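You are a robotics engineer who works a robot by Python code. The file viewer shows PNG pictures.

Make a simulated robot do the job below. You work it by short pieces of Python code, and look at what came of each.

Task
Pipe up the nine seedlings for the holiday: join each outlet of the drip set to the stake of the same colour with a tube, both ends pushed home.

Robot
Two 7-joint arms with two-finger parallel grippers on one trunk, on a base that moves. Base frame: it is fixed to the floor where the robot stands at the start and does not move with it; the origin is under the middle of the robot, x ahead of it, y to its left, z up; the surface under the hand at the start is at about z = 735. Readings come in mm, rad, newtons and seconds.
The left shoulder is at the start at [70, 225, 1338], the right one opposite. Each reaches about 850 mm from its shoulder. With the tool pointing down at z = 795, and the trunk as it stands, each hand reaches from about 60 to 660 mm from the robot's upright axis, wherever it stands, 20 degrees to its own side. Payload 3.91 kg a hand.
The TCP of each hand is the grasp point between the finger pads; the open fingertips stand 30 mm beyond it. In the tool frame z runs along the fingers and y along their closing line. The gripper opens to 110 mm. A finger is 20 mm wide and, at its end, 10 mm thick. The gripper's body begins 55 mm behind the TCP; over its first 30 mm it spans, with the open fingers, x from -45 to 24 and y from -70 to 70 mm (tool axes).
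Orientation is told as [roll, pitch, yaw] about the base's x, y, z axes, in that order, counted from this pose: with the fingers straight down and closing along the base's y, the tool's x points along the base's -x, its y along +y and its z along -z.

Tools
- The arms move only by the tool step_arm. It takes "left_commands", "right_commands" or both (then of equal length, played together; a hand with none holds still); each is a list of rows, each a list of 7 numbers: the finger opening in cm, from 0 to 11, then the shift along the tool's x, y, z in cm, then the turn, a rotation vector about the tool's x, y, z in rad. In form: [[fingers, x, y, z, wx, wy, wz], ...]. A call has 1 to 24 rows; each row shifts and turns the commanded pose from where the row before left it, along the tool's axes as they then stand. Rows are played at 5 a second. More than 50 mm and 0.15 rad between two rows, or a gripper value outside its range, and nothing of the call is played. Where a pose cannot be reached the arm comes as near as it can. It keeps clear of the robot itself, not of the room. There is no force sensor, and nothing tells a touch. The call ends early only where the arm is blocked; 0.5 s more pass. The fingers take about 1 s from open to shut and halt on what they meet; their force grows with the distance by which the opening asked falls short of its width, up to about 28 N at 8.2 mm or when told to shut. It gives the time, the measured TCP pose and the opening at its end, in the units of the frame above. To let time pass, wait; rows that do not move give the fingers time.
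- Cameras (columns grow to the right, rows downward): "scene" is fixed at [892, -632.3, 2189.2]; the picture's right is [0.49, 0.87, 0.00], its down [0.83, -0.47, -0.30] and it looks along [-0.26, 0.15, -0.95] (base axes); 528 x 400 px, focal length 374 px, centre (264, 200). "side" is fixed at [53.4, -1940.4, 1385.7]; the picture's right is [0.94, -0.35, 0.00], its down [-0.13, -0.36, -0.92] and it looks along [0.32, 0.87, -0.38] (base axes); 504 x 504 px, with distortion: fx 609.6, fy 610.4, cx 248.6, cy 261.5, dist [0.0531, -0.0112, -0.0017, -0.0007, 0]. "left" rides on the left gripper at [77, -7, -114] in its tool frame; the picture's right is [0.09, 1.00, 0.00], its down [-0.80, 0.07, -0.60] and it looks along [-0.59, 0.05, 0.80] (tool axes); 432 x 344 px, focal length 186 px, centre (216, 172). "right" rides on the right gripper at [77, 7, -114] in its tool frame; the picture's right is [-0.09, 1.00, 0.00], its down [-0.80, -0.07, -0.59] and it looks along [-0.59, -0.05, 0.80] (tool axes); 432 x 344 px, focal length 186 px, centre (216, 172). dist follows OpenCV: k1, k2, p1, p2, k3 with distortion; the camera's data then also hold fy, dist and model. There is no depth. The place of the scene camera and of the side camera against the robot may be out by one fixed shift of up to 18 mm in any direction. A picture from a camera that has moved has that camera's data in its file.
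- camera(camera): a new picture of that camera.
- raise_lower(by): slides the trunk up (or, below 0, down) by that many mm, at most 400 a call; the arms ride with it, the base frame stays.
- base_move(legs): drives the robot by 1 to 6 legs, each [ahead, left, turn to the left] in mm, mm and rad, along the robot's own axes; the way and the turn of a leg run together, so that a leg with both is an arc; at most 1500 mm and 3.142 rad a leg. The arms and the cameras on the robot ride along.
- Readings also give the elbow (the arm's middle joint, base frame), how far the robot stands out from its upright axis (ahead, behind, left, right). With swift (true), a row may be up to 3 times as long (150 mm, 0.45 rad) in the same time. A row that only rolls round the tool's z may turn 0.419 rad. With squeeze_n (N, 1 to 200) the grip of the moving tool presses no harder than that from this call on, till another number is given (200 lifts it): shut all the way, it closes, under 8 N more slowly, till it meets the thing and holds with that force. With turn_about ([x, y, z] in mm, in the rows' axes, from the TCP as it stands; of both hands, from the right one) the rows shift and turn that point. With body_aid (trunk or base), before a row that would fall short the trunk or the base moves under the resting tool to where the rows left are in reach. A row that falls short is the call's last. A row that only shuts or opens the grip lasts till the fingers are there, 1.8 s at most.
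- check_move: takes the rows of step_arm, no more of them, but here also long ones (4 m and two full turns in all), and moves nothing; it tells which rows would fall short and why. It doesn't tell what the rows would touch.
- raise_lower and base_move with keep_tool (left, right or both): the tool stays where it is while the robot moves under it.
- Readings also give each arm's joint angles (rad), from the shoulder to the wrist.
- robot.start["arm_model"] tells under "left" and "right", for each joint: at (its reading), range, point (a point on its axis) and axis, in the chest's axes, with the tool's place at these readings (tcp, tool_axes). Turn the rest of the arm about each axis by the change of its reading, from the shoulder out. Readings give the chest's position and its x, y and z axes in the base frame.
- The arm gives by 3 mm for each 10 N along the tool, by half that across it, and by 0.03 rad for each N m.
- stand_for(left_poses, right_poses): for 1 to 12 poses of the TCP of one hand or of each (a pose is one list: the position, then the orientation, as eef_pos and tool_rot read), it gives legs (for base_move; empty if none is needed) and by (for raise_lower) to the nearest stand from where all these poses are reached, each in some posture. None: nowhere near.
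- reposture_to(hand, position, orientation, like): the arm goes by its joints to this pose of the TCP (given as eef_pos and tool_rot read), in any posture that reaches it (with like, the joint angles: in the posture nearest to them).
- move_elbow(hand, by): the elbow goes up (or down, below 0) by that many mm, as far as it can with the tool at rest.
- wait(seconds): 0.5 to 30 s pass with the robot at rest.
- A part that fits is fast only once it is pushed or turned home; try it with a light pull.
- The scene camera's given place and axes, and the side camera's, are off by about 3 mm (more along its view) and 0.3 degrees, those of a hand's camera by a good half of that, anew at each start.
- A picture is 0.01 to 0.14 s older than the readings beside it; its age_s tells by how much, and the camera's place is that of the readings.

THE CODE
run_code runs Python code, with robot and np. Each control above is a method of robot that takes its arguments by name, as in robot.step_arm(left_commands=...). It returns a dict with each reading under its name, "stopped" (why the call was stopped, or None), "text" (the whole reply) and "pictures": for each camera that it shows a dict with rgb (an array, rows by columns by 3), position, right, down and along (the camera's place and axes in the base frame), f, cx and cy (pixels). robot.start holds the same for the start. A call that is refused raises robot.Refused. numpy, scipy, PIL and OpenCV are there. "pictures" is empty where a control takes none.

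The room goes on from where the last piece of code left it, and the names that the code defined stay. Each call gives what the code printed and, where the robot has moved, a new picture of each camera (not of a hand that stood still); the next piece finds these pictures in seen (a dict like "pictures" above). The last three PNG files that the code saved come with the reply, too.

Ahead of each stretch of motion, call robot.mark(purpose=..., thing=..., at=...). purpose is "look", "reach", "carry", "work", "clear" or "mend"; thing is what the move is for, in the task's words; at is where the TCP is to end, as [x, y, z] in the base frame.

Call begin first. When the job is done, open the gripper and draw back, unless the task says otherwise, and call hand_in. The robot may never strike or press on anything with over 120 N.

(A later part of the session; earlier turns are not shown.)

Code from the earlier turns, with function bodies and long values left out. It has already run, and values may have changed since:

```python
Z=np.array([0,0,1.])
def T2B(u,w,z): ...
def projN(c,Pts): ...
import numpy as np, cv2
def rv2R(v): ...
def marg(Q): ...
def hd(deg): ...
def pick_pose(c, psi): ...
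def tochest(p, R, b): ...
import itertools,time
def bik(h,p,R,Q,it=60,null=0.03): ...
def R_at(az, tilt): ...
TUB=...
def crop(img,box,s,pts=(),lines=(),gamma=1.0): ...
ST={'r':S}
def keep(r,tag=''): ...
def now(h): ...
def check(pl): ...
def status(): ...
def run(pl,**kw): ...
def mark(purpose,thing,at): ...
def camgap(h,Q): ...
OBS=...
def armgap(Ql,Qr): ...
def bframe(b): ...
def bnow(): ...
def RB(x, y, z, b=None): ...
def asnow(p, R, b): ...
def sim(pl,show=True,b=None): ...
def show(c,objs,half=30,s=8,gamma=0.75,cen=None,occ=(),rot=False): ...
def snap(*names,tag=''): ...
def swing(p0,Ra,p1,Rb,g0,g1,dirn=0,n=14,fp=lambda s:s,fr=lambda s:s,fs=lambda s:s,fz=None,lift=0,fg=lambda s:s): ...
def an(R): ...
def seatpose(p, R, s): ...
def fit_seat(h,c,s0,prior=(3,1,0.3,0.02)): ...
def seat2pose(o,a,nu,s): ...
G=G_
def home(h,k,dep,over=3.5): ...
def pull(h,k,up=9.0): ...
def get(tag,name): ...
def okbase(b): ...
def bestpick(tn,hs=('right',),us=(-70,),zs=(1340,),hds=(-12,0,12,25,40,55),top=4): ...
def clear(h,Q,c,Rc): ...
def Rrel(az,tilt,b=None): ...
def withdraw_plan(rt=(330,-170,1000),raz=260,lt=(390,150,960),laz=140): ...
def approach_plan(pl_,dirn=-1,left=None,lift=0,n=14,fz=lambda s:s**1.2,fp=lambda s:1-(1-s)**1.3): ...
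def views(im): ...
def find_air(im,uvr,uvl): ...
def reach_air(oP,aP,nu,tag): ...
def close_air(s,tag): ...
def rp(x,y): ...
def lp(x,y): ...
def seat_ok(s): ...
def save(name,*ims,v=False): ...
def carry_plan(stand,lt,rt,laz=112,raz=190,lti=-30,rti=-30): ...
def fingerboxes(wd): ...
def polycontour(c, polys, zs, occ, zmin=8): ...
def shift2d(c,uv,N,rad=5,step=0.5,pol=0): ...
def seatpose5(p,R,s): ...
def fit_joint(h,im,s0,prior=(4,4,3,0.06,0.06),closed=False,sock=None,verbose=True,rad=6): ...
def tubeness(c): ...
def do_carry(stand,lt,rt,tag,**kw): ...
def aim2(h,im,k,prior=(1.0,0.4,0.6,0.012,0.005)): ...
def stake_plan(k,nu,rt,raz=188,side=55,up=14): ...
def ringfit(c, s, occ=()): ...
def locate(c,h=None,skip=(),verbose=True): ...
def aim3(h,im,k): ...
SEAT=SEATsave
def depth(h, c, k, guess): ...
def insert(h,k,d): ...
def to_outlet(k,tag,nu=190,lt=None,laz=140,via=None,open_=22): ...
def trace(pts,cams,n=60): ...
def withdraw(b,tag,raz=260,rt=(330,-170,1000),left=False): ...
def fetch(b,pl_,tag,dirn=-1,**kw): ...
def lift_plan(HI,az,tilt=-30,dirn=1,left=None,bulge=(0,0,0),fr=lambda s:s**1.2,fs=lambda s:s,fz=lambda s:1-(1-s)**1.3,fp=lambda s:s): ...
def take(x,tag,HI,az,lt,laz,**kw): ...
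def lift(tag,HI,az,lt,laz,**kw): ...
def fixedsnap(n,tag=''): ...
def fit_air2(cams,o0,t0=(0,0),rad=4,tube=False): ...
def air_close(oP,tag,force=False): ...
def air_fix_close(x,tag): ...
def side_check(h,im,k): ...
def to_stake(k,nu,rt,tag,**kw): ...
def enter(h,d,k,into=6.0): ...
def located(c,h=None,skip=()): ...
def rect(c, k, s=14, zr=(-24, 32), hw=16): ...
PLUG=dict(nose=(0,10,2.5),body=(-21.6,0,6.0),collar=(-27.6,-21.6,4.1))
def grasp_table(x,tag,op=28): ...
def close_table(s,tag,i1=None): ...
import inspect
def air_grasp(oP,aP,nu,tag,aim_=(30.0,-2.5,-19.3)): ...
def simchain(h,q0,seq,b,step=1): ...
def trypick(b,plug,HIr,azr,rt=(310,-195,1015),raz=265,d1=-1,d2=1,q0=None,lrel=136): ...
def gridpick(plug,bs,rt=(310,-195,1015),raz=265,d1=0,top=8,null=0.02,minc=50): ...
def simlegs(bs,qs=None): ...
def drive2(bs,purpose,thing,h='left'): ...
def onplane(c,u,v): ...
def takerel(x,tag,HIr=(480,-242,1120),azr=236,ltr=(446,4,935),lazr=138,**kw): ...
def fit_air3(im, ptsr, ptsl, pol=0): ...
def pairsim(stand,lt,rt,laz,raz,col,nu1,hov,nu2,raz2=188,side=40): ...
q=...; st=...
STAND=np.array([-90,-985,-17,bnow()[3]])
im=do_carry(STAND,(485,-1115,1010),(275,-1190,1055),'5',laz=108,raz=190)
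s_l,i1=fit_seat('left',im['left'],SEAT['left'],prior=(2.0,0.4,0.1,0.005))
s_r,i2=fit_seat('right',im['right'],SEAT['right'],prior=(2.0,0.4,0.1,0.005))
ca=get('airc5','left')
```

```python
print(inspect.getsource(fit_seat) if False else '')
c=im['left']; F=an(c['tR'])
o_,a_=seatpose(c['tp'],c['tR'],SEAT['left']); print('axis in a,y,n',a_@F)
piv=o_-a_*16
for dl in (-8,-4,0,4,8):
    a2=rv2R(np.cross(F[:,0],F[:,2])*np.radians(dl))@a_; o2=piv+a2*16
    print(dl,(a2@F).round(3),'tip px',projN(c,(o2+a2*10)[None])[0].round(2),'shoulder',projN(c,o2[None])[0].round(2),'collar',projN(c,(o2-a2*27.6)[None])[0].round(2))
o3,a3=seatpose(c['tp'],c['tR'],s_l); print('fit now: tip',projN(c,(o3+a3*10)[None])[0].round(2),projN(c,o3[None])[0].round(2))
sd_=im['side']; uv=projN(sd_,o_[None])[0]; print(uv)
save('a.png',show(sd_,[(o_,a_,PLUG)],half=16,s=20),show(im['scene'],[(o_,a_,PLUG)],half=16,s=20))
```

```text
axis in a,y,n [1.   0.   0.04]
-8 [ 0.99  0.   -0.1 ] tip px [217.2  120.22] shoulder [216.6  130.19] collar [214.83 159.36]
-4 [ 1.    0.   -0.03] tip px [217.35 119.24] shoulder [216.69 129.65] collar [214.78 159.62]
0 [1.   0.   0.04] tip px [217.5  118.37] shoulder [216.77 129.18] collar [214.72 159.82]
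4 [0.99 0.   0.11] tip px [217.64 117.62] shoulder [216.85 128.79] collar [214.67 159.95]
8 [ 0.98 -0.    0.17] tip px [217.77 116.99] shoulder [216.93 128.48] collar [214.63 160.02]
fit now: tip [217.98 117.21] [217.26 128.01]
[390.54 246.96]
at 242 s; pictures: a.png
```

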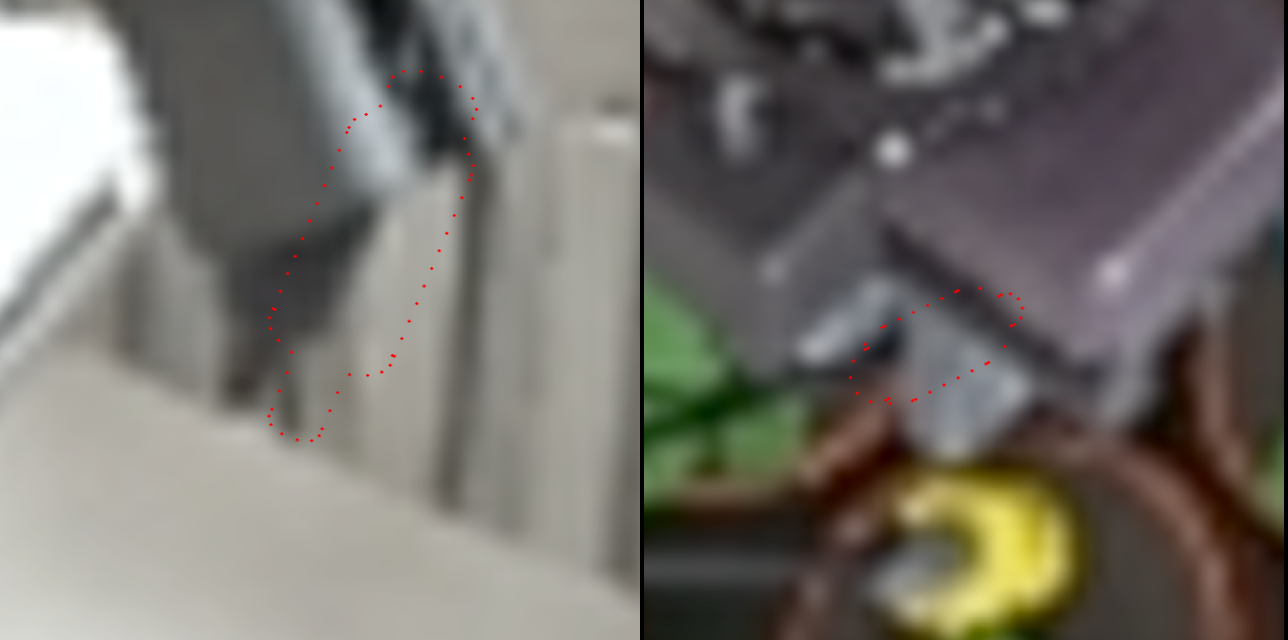

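```python
SEAT['left']=np.array([35.7,-0.1,-16.5,0.11])
k='s_red'
pl,ph,g_=stake_plan(k,110,(303,-1132,945),raz=189,side=30,up=16)
mark('carry','tube',ph); run(pl); im=snap('right','left',tag='hov5')
x,cov,T=fit_joint('left',im,SEAT['left'],prior=(1.5,0.4,2.0,0.08,0.005),closed=True,sock=G[k],rad=4)
d,t=aim3('left',im,k)
uv=projN(im['right'],G[k][None]+Z*15)[0]
save('a.png',t,*T,crop(im['right']['rgb'],(uv[0]-15,uv[1]-15,uv[0]+15,uv[1]+15),16,gamma=0.6)[::-1,::-1])
```

```text
left 8 rows; err 0.0 margin 0.19 camgap 129 q [ 0.78  0.16 -0.73  0.69 -0.66 -0.1   0.37] near {'tank': 31, 'set': 72, 'tubes': -15, 'laptop': 52}
right 8 rows; err 0.0 margin 0.23 camgap 147 q [ 0.9   0.75 -1.67  2.05 -0.21 -0.97  1.5 ] near {'tubes': 13}
arm gap 130
every row is in reach
plug gap [227, 232, 238, 244, 252, 258, 262, 264]
left off [ 1.78  1.11 -1.45] rot 0.002
right off [-0.74  1.55  0.4 ] rot 0.005
left seat [ 35.63  -0.14 -16.07] lean n,y [ 3.94 -0.02] sd [0.38 0.11 0.72] shift [ 0.16  0.78 -0.35] {'p1': (54, 0.37), 's1': (129, 0.25), 'f2': (9, 0.57), 'p2': (23, 0.43), 's2': (40, 0.28)}
left pose error [ 0.11 -1.08  0.12] [ 0.45  0.07 -0.24] sd [0.57 0.49 0.51] {'s_blue': (0.0, 0.2), 's_red': (-0.0, -0.3)}
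tip to hole: y -1.75 n 0.57 down 6.15 axis lean [-0.01  0.05]
at 244 s; pictures: scene, right, left, side, a.png
```

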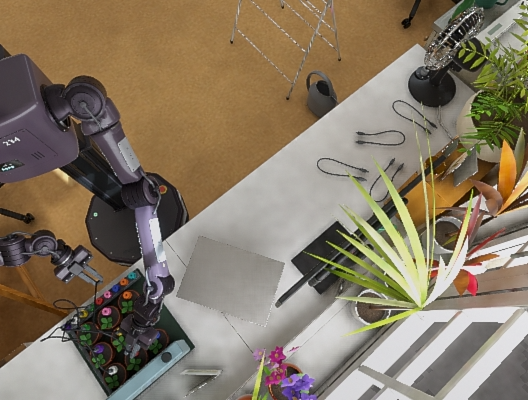

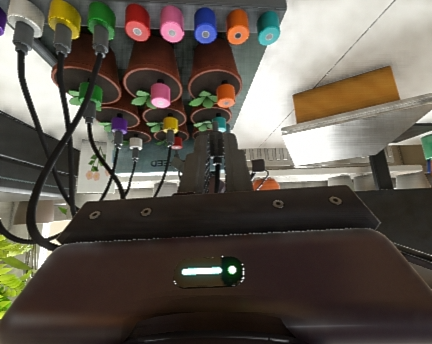

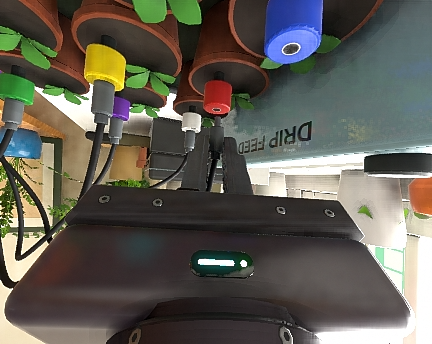

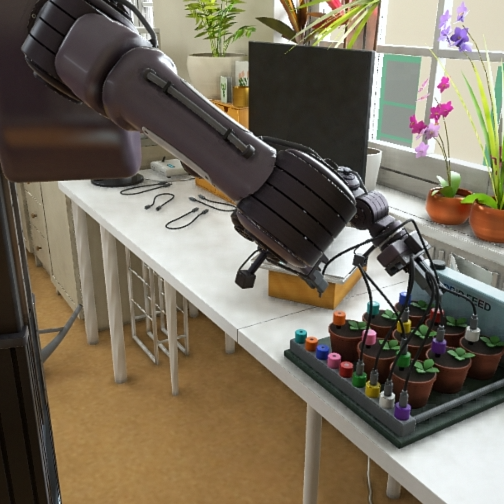

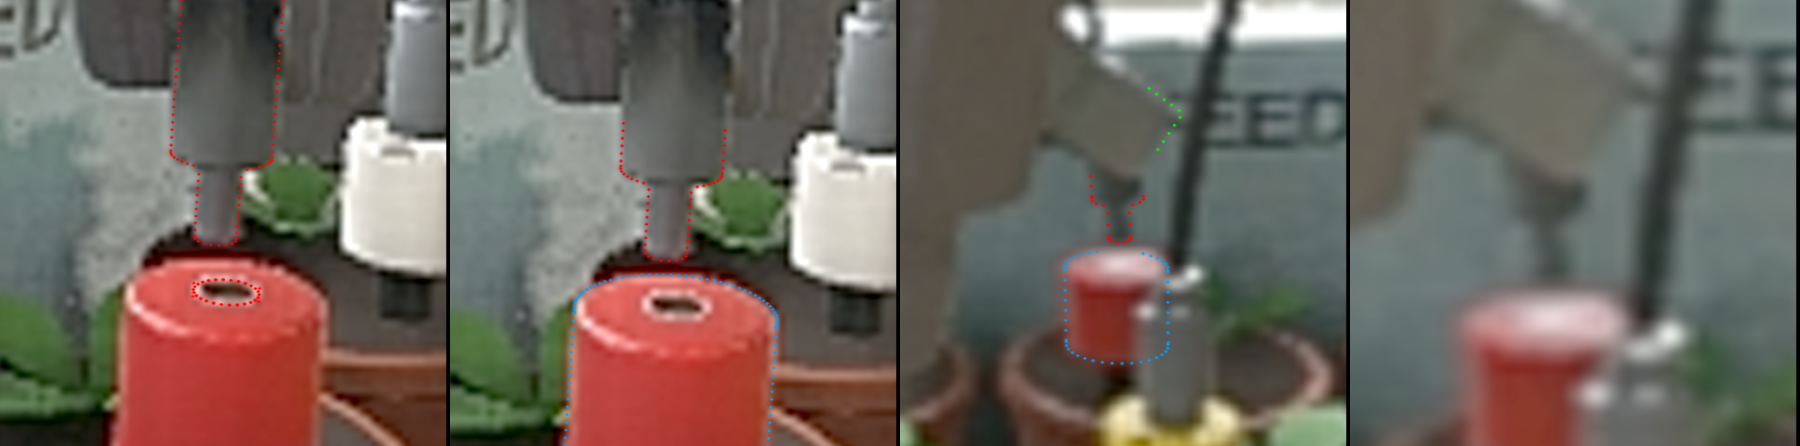

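```python
c=im['left']; F=an(c['tR']); o_,a_=seatpose5(c['tp'],c['tR'],x[:5]); d2=G[k]+x[8:11]-(o_+a_*10); print(d@F,d2@F)
d=(d+d2)/2; SEAT['left']=x[:4].copy()
okk,T=insert('left',k,d); save('a.png',*T); print(okk)
```

```text
[ 6.05 -1.75  1.25] [ 5.25 -1.74  2.5 ]
left off [-1.44  0.79  3.22] rot 0.008
depth 2.2 (sd 0.7, 1 sockets) y 0.8 n -2.5
left off [ 0.61 -1.64  3.63] rot 0.006
depth 10.0 (sd 0.6, 1 sockets) y 0.4 n -1.0
left off [-1.5   0.69 -4.4 ] rot 0.013
True
at 251 s; pictures: scene, left, side, a.png
```

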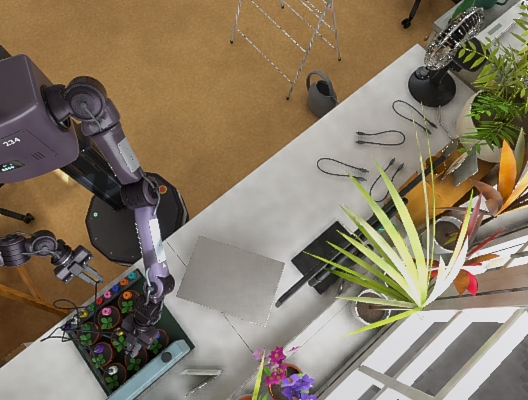

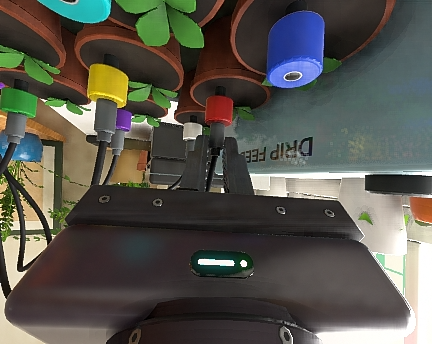

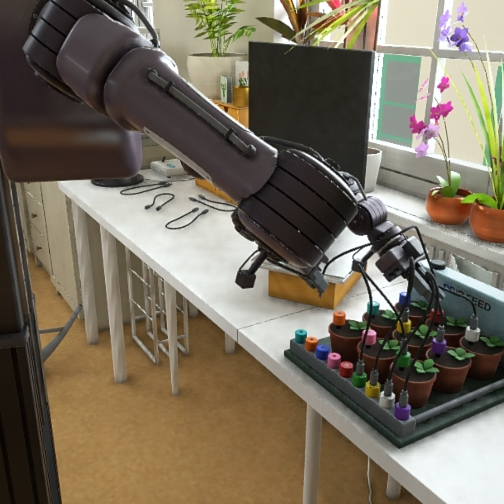

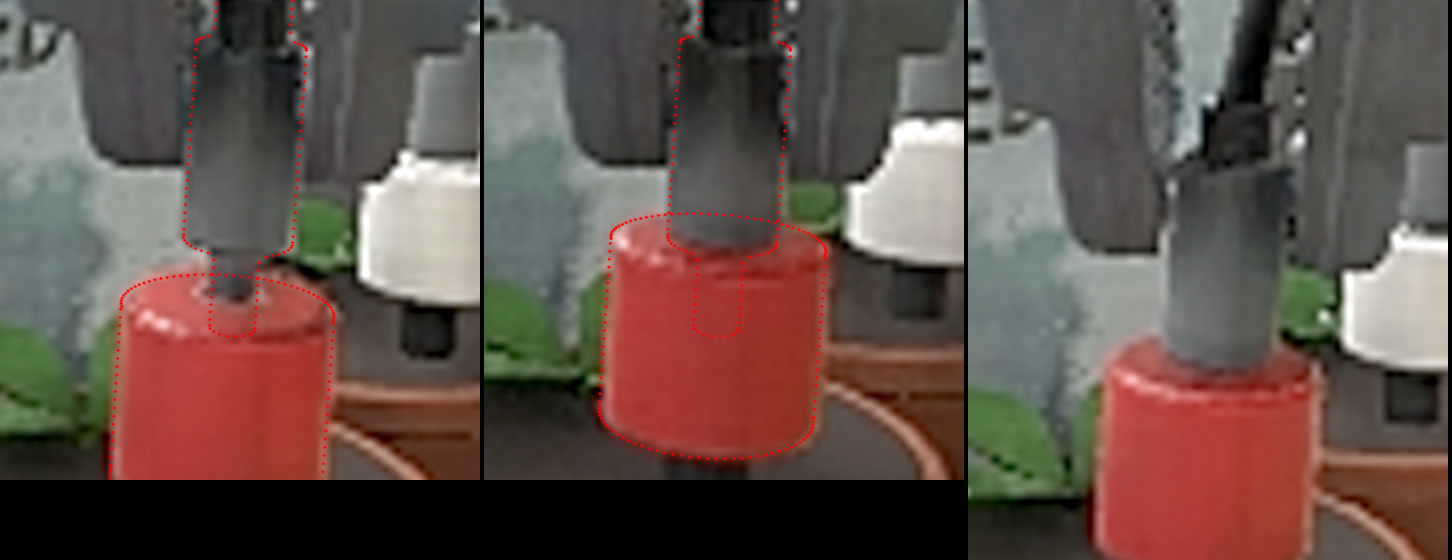

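```python
cw=located(get('pull','left')); save('b.png',*[rect(cw,q) for q in ('s_red','s_yellow','s_white')])
k='o_red'
im,d=to_outlet(k,'5',nu=186,via=(-15,8,0))
```

```text
left width 22.5 None
left 11 rows; err 0.0 margin 0.29 camgap 147 q [-0.23  1.08 -0.46  2.23 -0.39 -0.48  0.89] near {'tank': 29, 'set': 62, 'tubes': 5, 'laptop': 34}
right 11 rows; err 0.0 margin 0.46 camgap 144 q [ 0.53  0.8  -1.49  1.76  0.17 -0.66  1.07] near {'set': 25, 'tubes': -15}
arm gap 116
every row is in reach
left off [-1.48 -1.25 -1.9 ] rot 0.007
right off [-0.21  1.24 -1.39] rot 0.005
right seat a,y,n [ 32.93  -0.25 -23.39] lean -0.2 sd [0.27 0.17 0.1 ] (40, 0.478864976632651)
right pose error [1.4  0.03 0.42] [ 0.32 -0.09 -0.69] sd [0.63 0.43 0.38] {'o_teal': (-0.4, 0.2), 'o_orange': (0.5, 0.0), 'o_blue': (-0.0, -0.1), 'o_pink': (0.1, -0.1), 'o_red': (-0.0, 0.0)}
tip to hole: y -1.08 n 1.55 down 6.16 axis lean [ 0.31 -0.03]
at 256 s; pictures: scene, right, left, side, b.png, a.png
```

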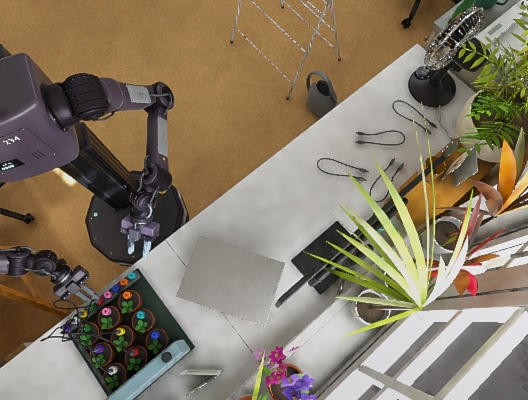

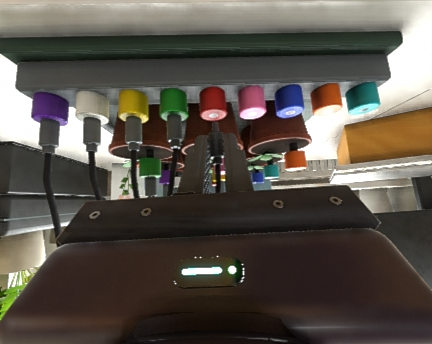

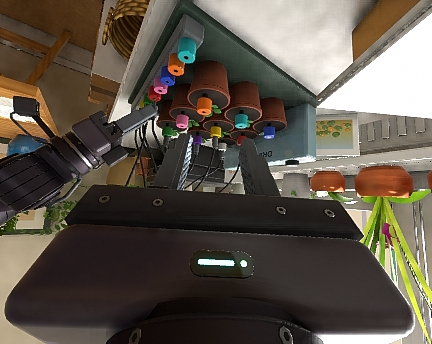

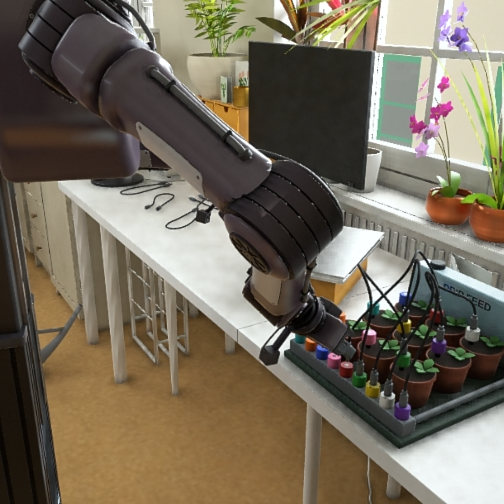

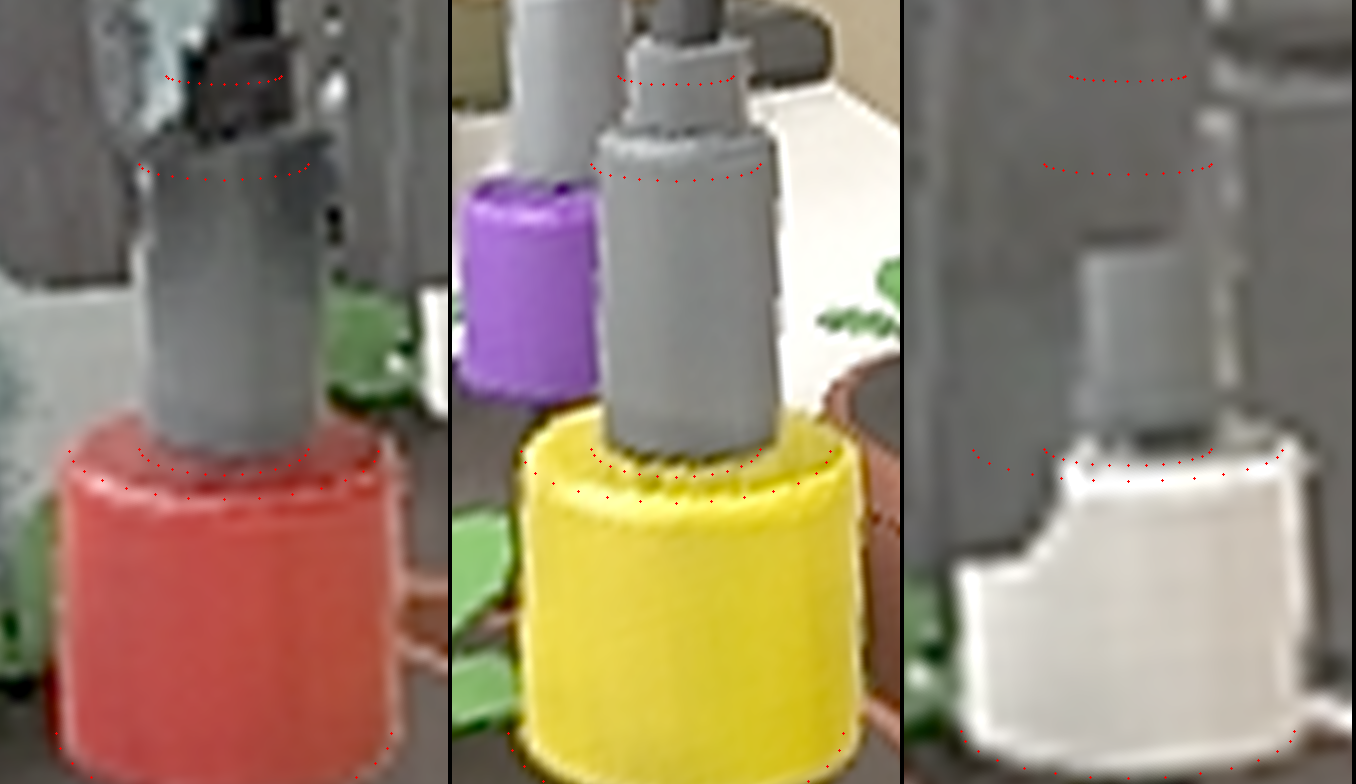

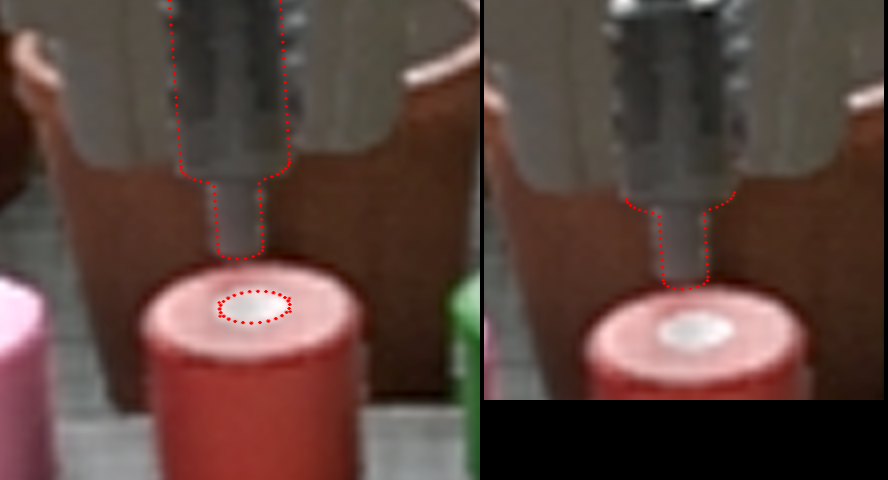

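```python
SEAT['right'][0]=32.6; d=d-(-Z)*0.4
okk,T=insert('right',k,d); c=get('pull','right'); cw=located(c); save('a.png',*T); save('b.png',*[rect(cw,q) for q in ('o_red','o_green','o_yellow')]); print(okk)
```

```text
right off [-0.16  0.93  2.16] rot 0.005
depth 3.3 (sd 0.4, 3 sockets) y -0.3 n -1.1
right off [ 0.24 -0.35  4.68] rot 0.009
depth 10.4 (sd 0.4, 4 sockets) y -0.4 n -0.2
right off [-0.51 -1.13 -6.3 ] rot 0.020
True
at 260 s; pictures: scene, right, side, a.png, b.png
```

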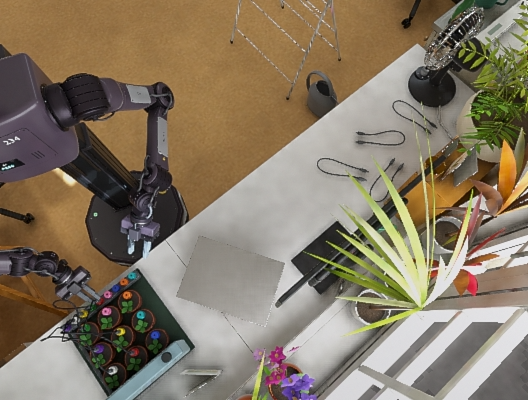

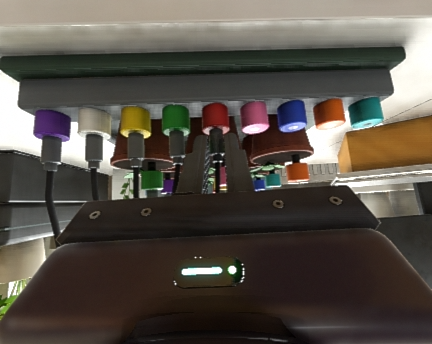

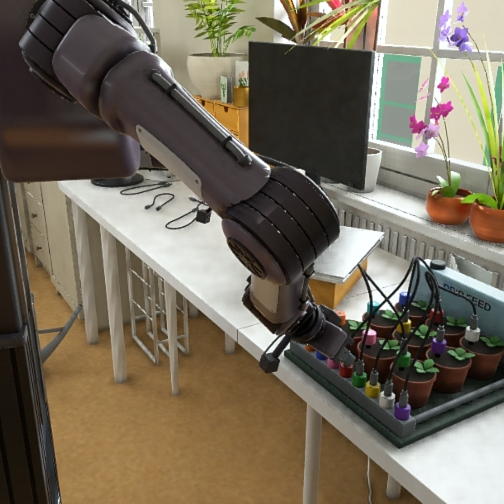

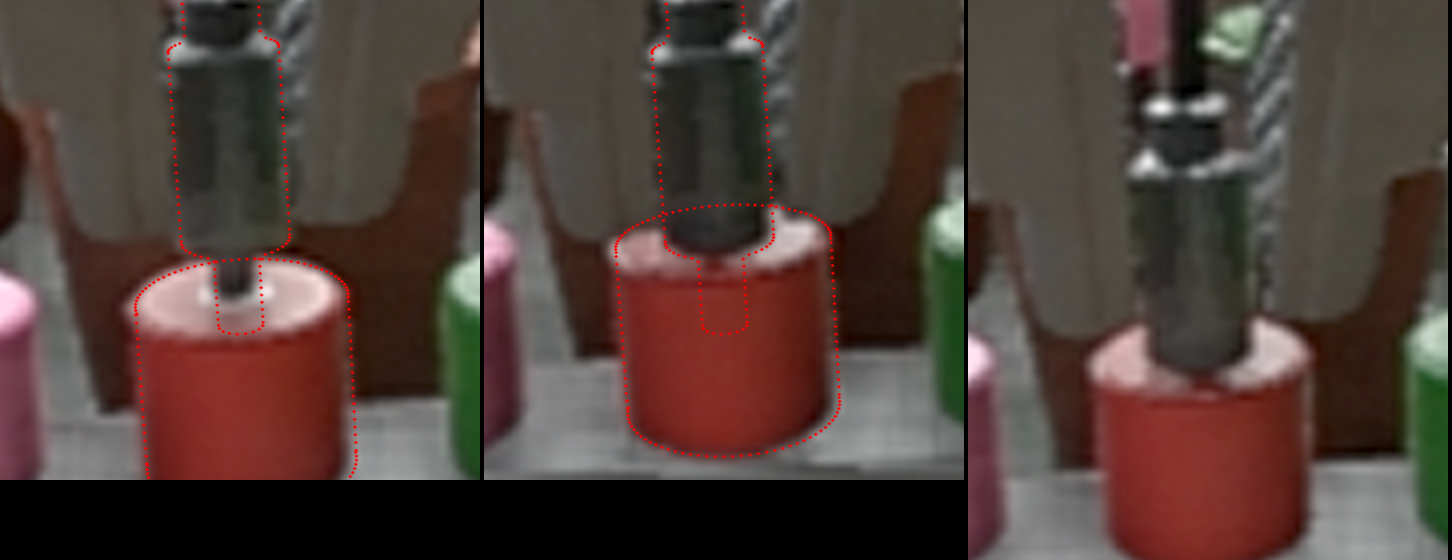

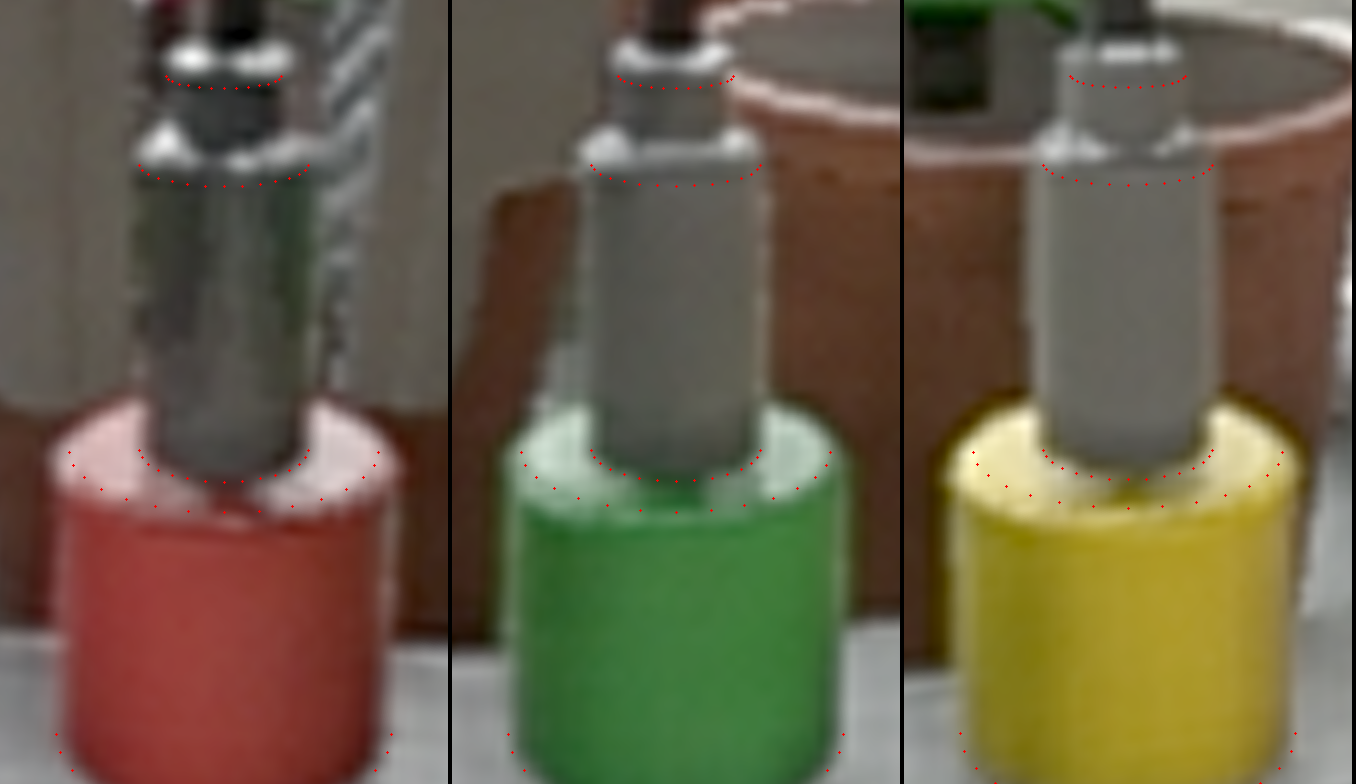

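```python
def gridpick(plug,bs,rt=(310,-195,1015),raz=265,d1=0,top=8,null=0.03,minc=40,ql=None,qr=None):
    ql=np.array(ST['r']['left_joint angles'] if ql is None else ql)[None]
    bs=[np.array(b,float) for b in bs if okbase(b) and clear('left',ql,*bframe(np.array(b,float)))['rack'].min()>45]; bn=bnow()
    if qr is None:
        p,R=now('right'); L,t=simchain('right',ST['r']['right_joint angles'],swing(p,R,RB(*rt),Rrel(raz,-40),0,0,n=12),bn); qr=L[-1]
    Q=np.tile(qr,(len(bs),1))
    pk,Rk=pick_pose(T2B(plug[0],plug[1],741.5),plug[2]); pre=pk+Z*30
    W_=[[tochest(p_,R_,b) for p_,R_,_ in swing(RB(*rt,b=b)+Z*(b[3]-bn[3]),Rrel(raz,-40,b=b),pre,Rk,0,0,dirn=d1,n=20,fz=lambda s:s**1.6,fp=lambda s:1-(1-s)**1.3)+[(pk,Rk,0)]] for b in bs]
    mm=np.full(len(bs),9.); LL=[]
    for i in range(21):
        Q,e,ps=bik('right',np.array([w[i][0] for w in W_]),np.array([w[i][1] for w in W_]),Q,8,null); LL.append(Q.copy())
        mm=np.minimum(mm,np.where((e<2)&(camgap('right',Q)>72),marg(Q),-1))
    LL=np.array(LL); n_=0
    for j in np.lexsort((-marg(LL[-1]),-mm.round(2))):
        if mm[j]<0 or n_>=top: break
        cl_=clear('right',LL[:,j],*bframe(bs[j])); nr={k:int(v.min()) for k,v in cl_.items() if v.min()<90 and k!='table'}
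        if min(list(nr.values())+[99])<minc: continue
        cl_=clear('left',ql,*bframe(bs[j])); nl={k:int(v.min()) for k,v in cl_.items() if v.min()<90 and k!='table'}
        print(' ',bs[j],'marg %.2f end %.2f'%(mm[j],marg(LL[-1,j][None])[0]),LL[-1,j].round(2),nr,nl); n_+=1
bs=list(itertools.product((-60,0),np.arange(-500,-19,60),(-15,0,15,30,45,60,75,90),(1340,)))
for tn,i in (('T5',0),('T5',1),('T2',1),('T6',1)):
    for d1 in (1,-1):
        print(tn,i,d1); gridpick(TUB[tn][i],bs,d1=d1,top=5)
```

```text
T5 0 1
  [   0.  -20.    0. 1340.] marg 0.18 end 0.19 [ 0.09 -0.21  0.13  1.1  -0.3  -0.52  2.67] {} {'fan': 76}
  [   0.  -80.    0. 1340.] marg 0.15 end 0.15 [ 0.11 -0.25 -0.01  1.04 -0.16 -0.47  2.7 ] {} {}
  [ -60.  -80.    0. 1340.] marg 0.13 end 0.14 [ 0.37 -0.26  0.11  0.72 -0.16 -0.4   2.62] {} {'rack': 53}
  [   0.  -20.  -15. 1340.] marg 0.13 end 0.13 [ 0.28 -0.27 -0.11  0.79 -0.26 -0.45  2.65] {} {'fan': 80}
  [   0. -200.   15. 1340.] marg 0.10 end 0.10 [ 0.08 -0.3  -0.01  1.07  0.06 -0.39  2.76] {} {'rack': 46}
T5 0 -1
  [ -60. -500.   60. 1340.] marg 0.26 end 0.53 [ 0.81  0.37 -1.5   0.56 -0.1  -0.56 -1.23] {} {}
  [ -60. -500.   75. 1340.] marg 0.25 end 0.90 [ 0.65  0.79 -1.42  0.93 -0.09 -0.67 -1.06] {'leaves': 87} {}
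  [ -60. -440.   60. 1340.] marg 0.25 end 0.87 [ 0.73  0.61 -1.5   0.91 -0.04 -0.66 -1.24] {} {}
  [ -60. -380.   45. 1340.] marg 0.25 end 0.80 [ 0.77  0.42 -1.54  0.84 -0.01 -0.6  -1.41] {} {}
  [   0. -500.   60. 1340.] marg 0.25 end 0.78 [ 0.79  0.43 -1.56  0.81 -0.1  -0.75 -1.16] {'leaves': 41} {}
T5 1 1
  [   0.  -20.    0. 1340.] marg 0.19 end 0.24 [ 0.21 -0.16  0.28  0.98 -0.46 -0.56  2.6 ] {} {'fan': 76}
  [ -60.  -80.    0. 1340.] marg 0.19 end 0.20 [ 0.51 -0.2   0.26  0.55 -0.29 -0.43  2.5 ] {} {'rack': 53}
  [   0.  -80.    0. 1340.] marg 0.19 end 0.20 [ 0.21 -0.2   0.13  0.95 -0.33 -0.51  2.63] {} {}
  [   0.  -20.  -15. 1340.] marg 0.16 end 0.17 [ 0.45 -0.23  0.04  0.59 -0.39 -0.46  2.55] {} {'fan': 80}
  [   0. -200.   15. 1340.] marg 0.15 end 0.15 [ 0.12 -0.25  0.12  1.06 -0.12 -0.46  2.7 ] {} {'rack': 46}
T5 1 -1
  [ -60. -500.   60. 1340.] marg 0.26 end 0.68 [ 0.76  0.53 -1.48  0.72 -0.05 -0.49 -1.33] {} {}
  [ -60. -440.   45. 1340.] marg 0.26 end 0.58 [ 0.8   0.32 -1.52  0.62 -0.03 -0.42 -1.48] {} {}
  [ -60.  -80.    0. 1340.] marg 0.26 end 0.54 [ 0.83  0.17 -1.6   0.58 -0.11  0.02 -1.95] {} {'rack': 53}
  [ -60. -200.   30. 1340.] marg 0.25 end 1.05 [ 0.64  0.68 -1.45  1.09  0.07 -0.34 -1.75] {} {'rack': 50}
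  [ -60. -320.   45. 1340.] marg 0.25 end 1.05 [ 0.63  0.71 -1.44  1.08  0.09 -0.48 -1.58] {} {}
T2 1 1
T2 1 -1
T6 1 1
T6 1 -1
at 260 s; pictures: none, as the robot has not moved
```

```python
OBS['tubes']=((315,600),(-1370,-1170),(735,1025))
B6=np.array([-60,-440,58,bnow()[3]])
im=withdraw(None,'5',rt=(310,-195,1015),raz=265)
simlegs([B6]); simlegs([(-100,-700,12),B6])
```

```text
right width 22.3 None
right 11 rows; err 0.0 margin 0.13 camgap 146 q [ 0.9   1.58 -1.39  2.29 -0.72  0.21  0.71] near {'set': 23, 'tubes': 7}
arm gap 181
every row is in reach
right off [-1.36 -0.95 -2.  ] rot 0.011
legs [[236.93, 533.89, 1.32]] u -72 16 {'left': {'laptop': 96}, 'right': {'tubes': 17}}
legs [[-18.56, 284.03, 0.52], [186.87, 195.24, 0.8]] u -100 -50 {'left': {}, 'right': {'tubes': 62}}
at 265 s; pictures: scene, right, side, a.png, b.png
```

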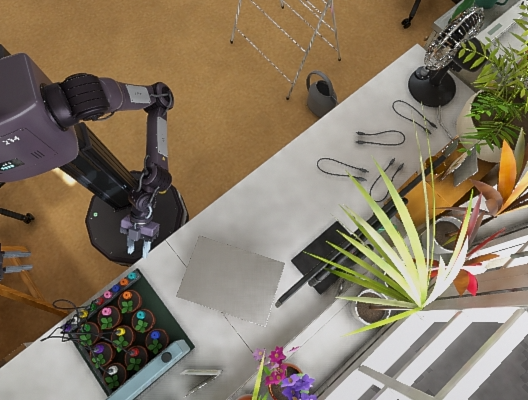

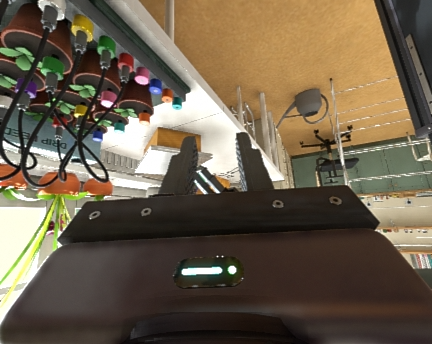

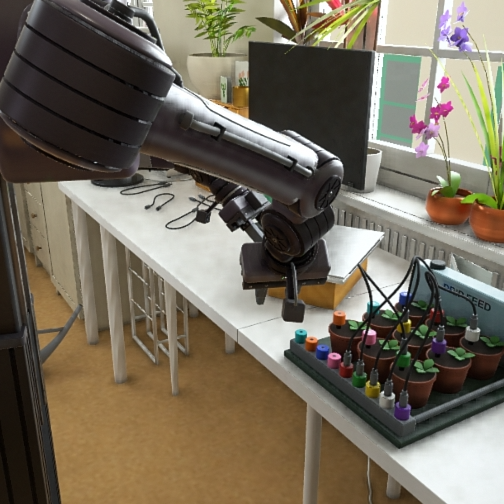

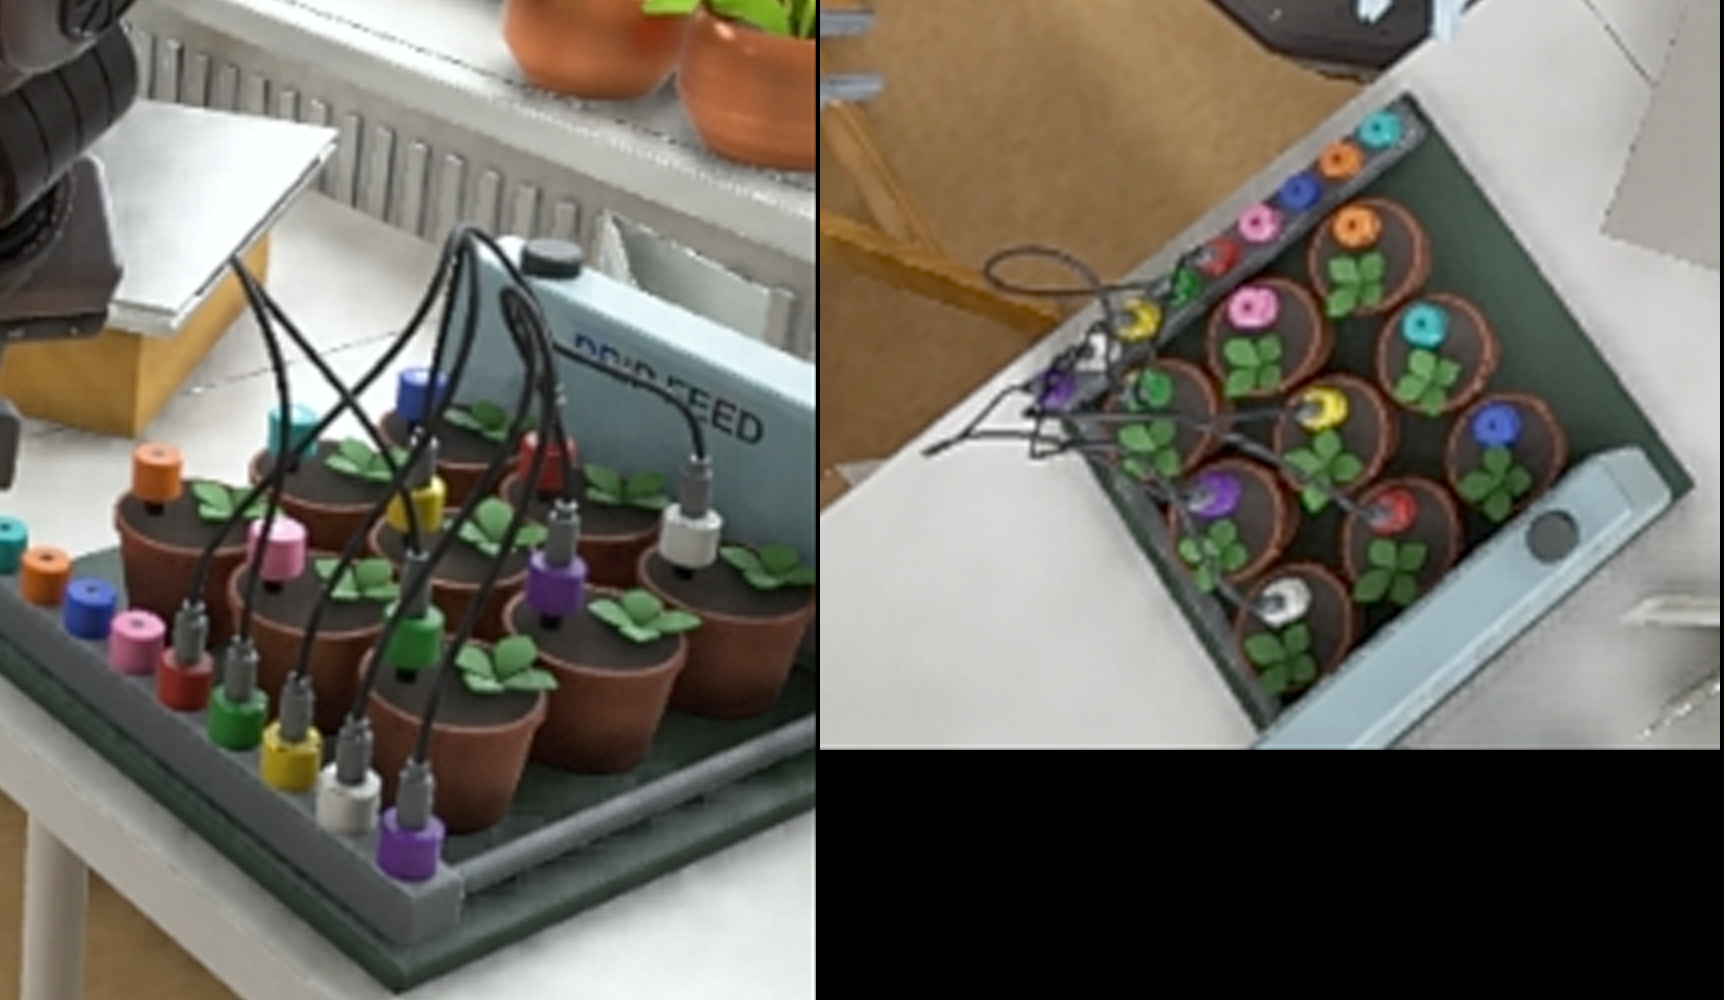

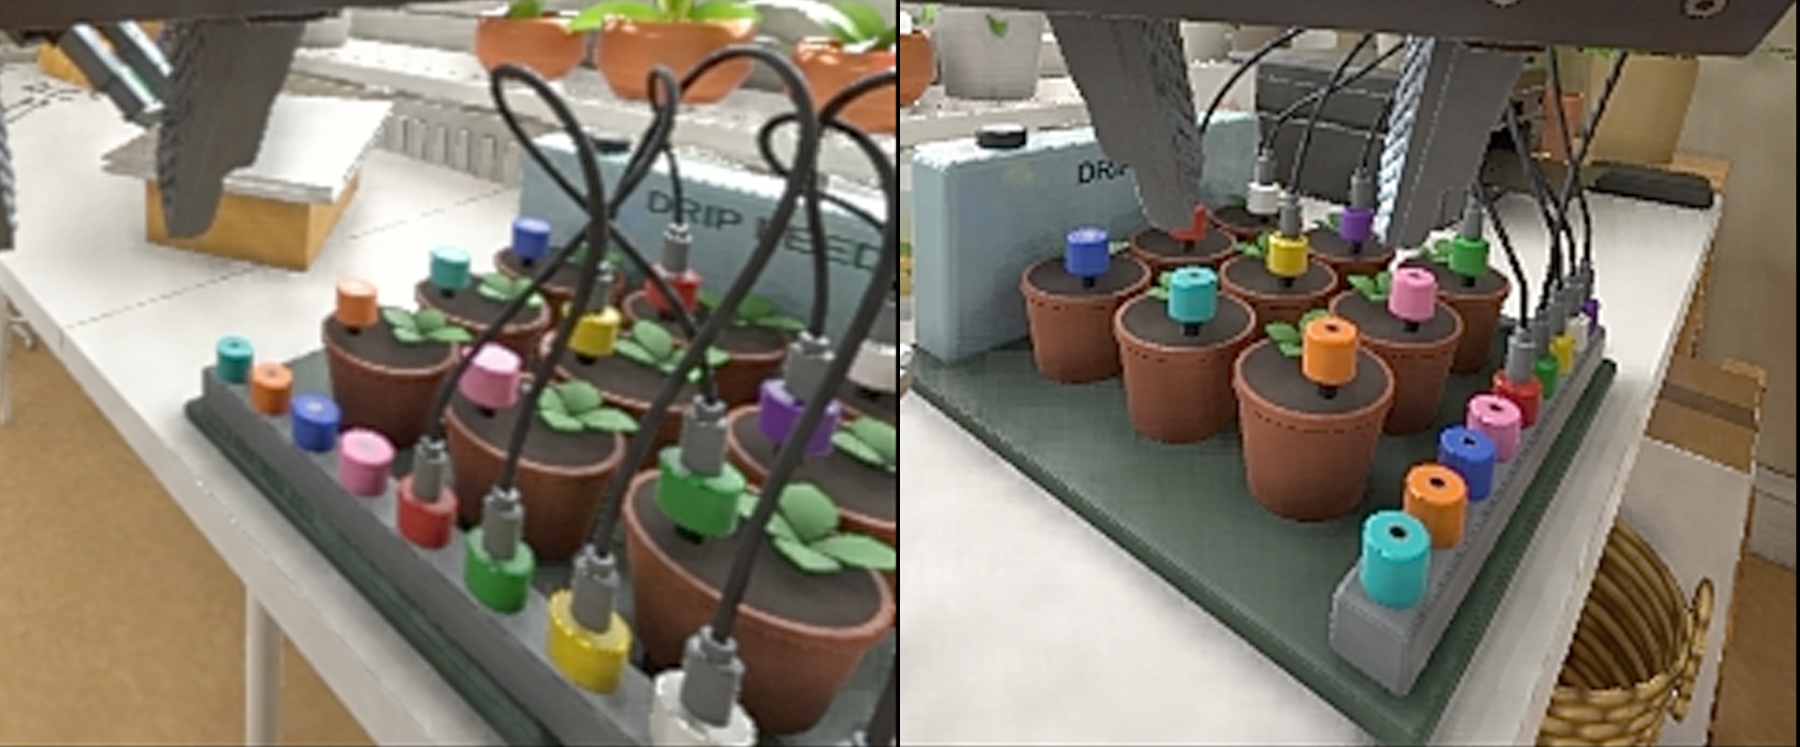

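```python
drive2([(-100,-700,12),B6],'reach','tube','right')
x=fetch(None,TUB['T5'][0],'6',dirn=-1,fz=lambda s:s**1.6)
```

```text
legs [[-18.56, 284.03, 0.52], [186.87, 195.24, 0.8]] u -100 -50 {'left': {}, 'right': {'tubes': 62}}
None
left [ 27.77 -32.31 957.9 ] az,tilt [-162.77  -45.32] w 42.5 q [-0.46  0.55 -0.02  2.21 -0.77 -0.59  0.59] elb [-394.64 -256.48 1103.7 ]
right [ 270.42 -286.67 1013.  ] az,tilt [-37.91 -40.17] w 32.5 q [ 1.33  1.59 -1.84  2.31 -0.71  0.21  0.7 ] elb [ 427.02 -656.16 1334.4 ]
base [ -59.48 -438.21] 57.3 chest [ -58.04 -438.17 1341.2 ] t 269.1
right 15 rows; err 0.0 margin 0.24 camgap 136 q [ 0.85  0.63 -1.62  1.02 -0.13 -0.71 -1.12] near {'table': 72}
arm gap 294
every row is in reach
right off [ 0.87  0.56 -0.6 ] rot 0.002
plug [576.87 -90.13  31.93] sd [0.15 0.11 0.42] (101, 0.28872188186836195) {np.str_('body'): -0.03, np.str_('nose'): -0.15, np.str_('collar'): -0.14}
at 273 s; pictures: scene, right, left, side, a.png
```

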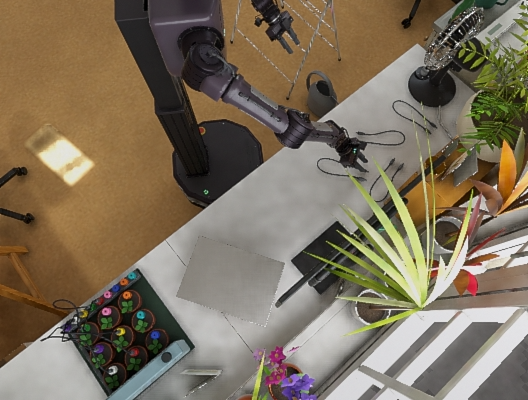

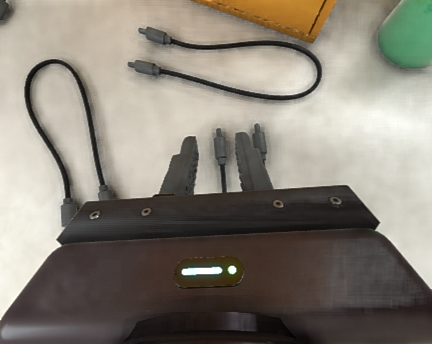

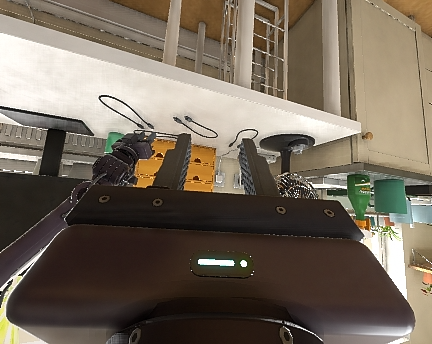

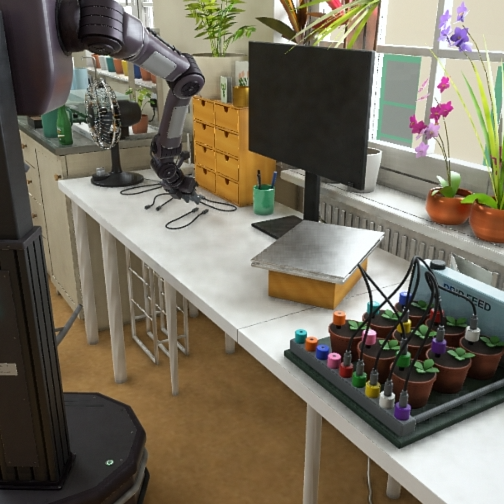

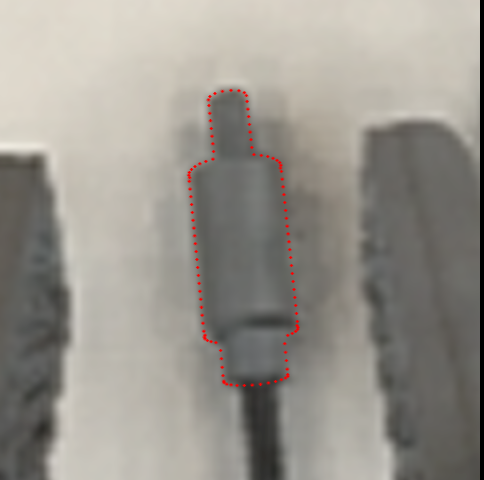

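```python
def lift(tag,HI,az,lt,laz,settle=3.0,**kw):
    pl=lift_plan(T2B(*HI),az,left=(T2B(*lt),R_at(laz,-45)),**kw); sim(pl); r=check(pl)
    if 'every row' in r['text']:
        mark('carry','tube',T2B(*HI)); run(pl); keep(robot.wait(seconds=settle)); status(); im=snap('right','left',tag='hi'+tag); views(im); return im
cpre6=get('pre6','right')
im=takerel(x,'6',HIr=(535,-228,1120),azr=222,ltr=(435,-45,935),lazr=150,dirn=1)
```

```text
right off [-1.01  1.05 -0.1 ] rot 0.003
plug [576.68 -90.47  32.39] sd [0.13 0.1  0.43] (110, 0.26826824104825725) {np.str_('body'): 0.11, np.str_('nose'): -0.1, np.str_('collar'): 0.29}
seat [ 32.7    1.51 -22.55] tcp z 764.4
right width 11.4 None
right seat a,y,n [ 32.79  -0.23 -22.79] lean 0.0 sd [0.22 0.12 0.3 ] (37, 0.16593451757617786)
right 18 rows; err 0.0 margin 0.36 camgap 132 q [ 1.51  1.15 -1.46  1.88 -1.1  -0.01  1.56] near {'table': 64}
left 18 rows; err 0.0 margin 0.32 camgap 121 q [ 0.3   0.47 -1.14  1.89  0.1  -0.97  0.67] near {}
arm gap 203
every row is in reach
right off [-0.07 -1.17  0.5 ] rot 0.004
left off [0.27 1.56 0.1 ] rot 0.005
left [213.45 -98.82 935.  ] az,tilt [-152.93  -44.86] w 42.5 q [-0.09  0.21 -0.8   1.9   0.24 -0.92  0.07] elb [-256.27 -241.99 1047.8 ]
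right [ 421.28 -116.14 1120.4 ] az,tilt [-80.57 -29.91] w 11.4 q [ 1.4   1.16 -1.33  1.9  -1.15 -0.03  1.54] elb [ 464.52 -531.91 1325.4 ]
base [ -59.46 -438.11] 57.3 chest [ -56.97 -437.86 1343.5 ] t 283.1
at 283 s; pictures: scene, right, left, side, a.png, b.png
```

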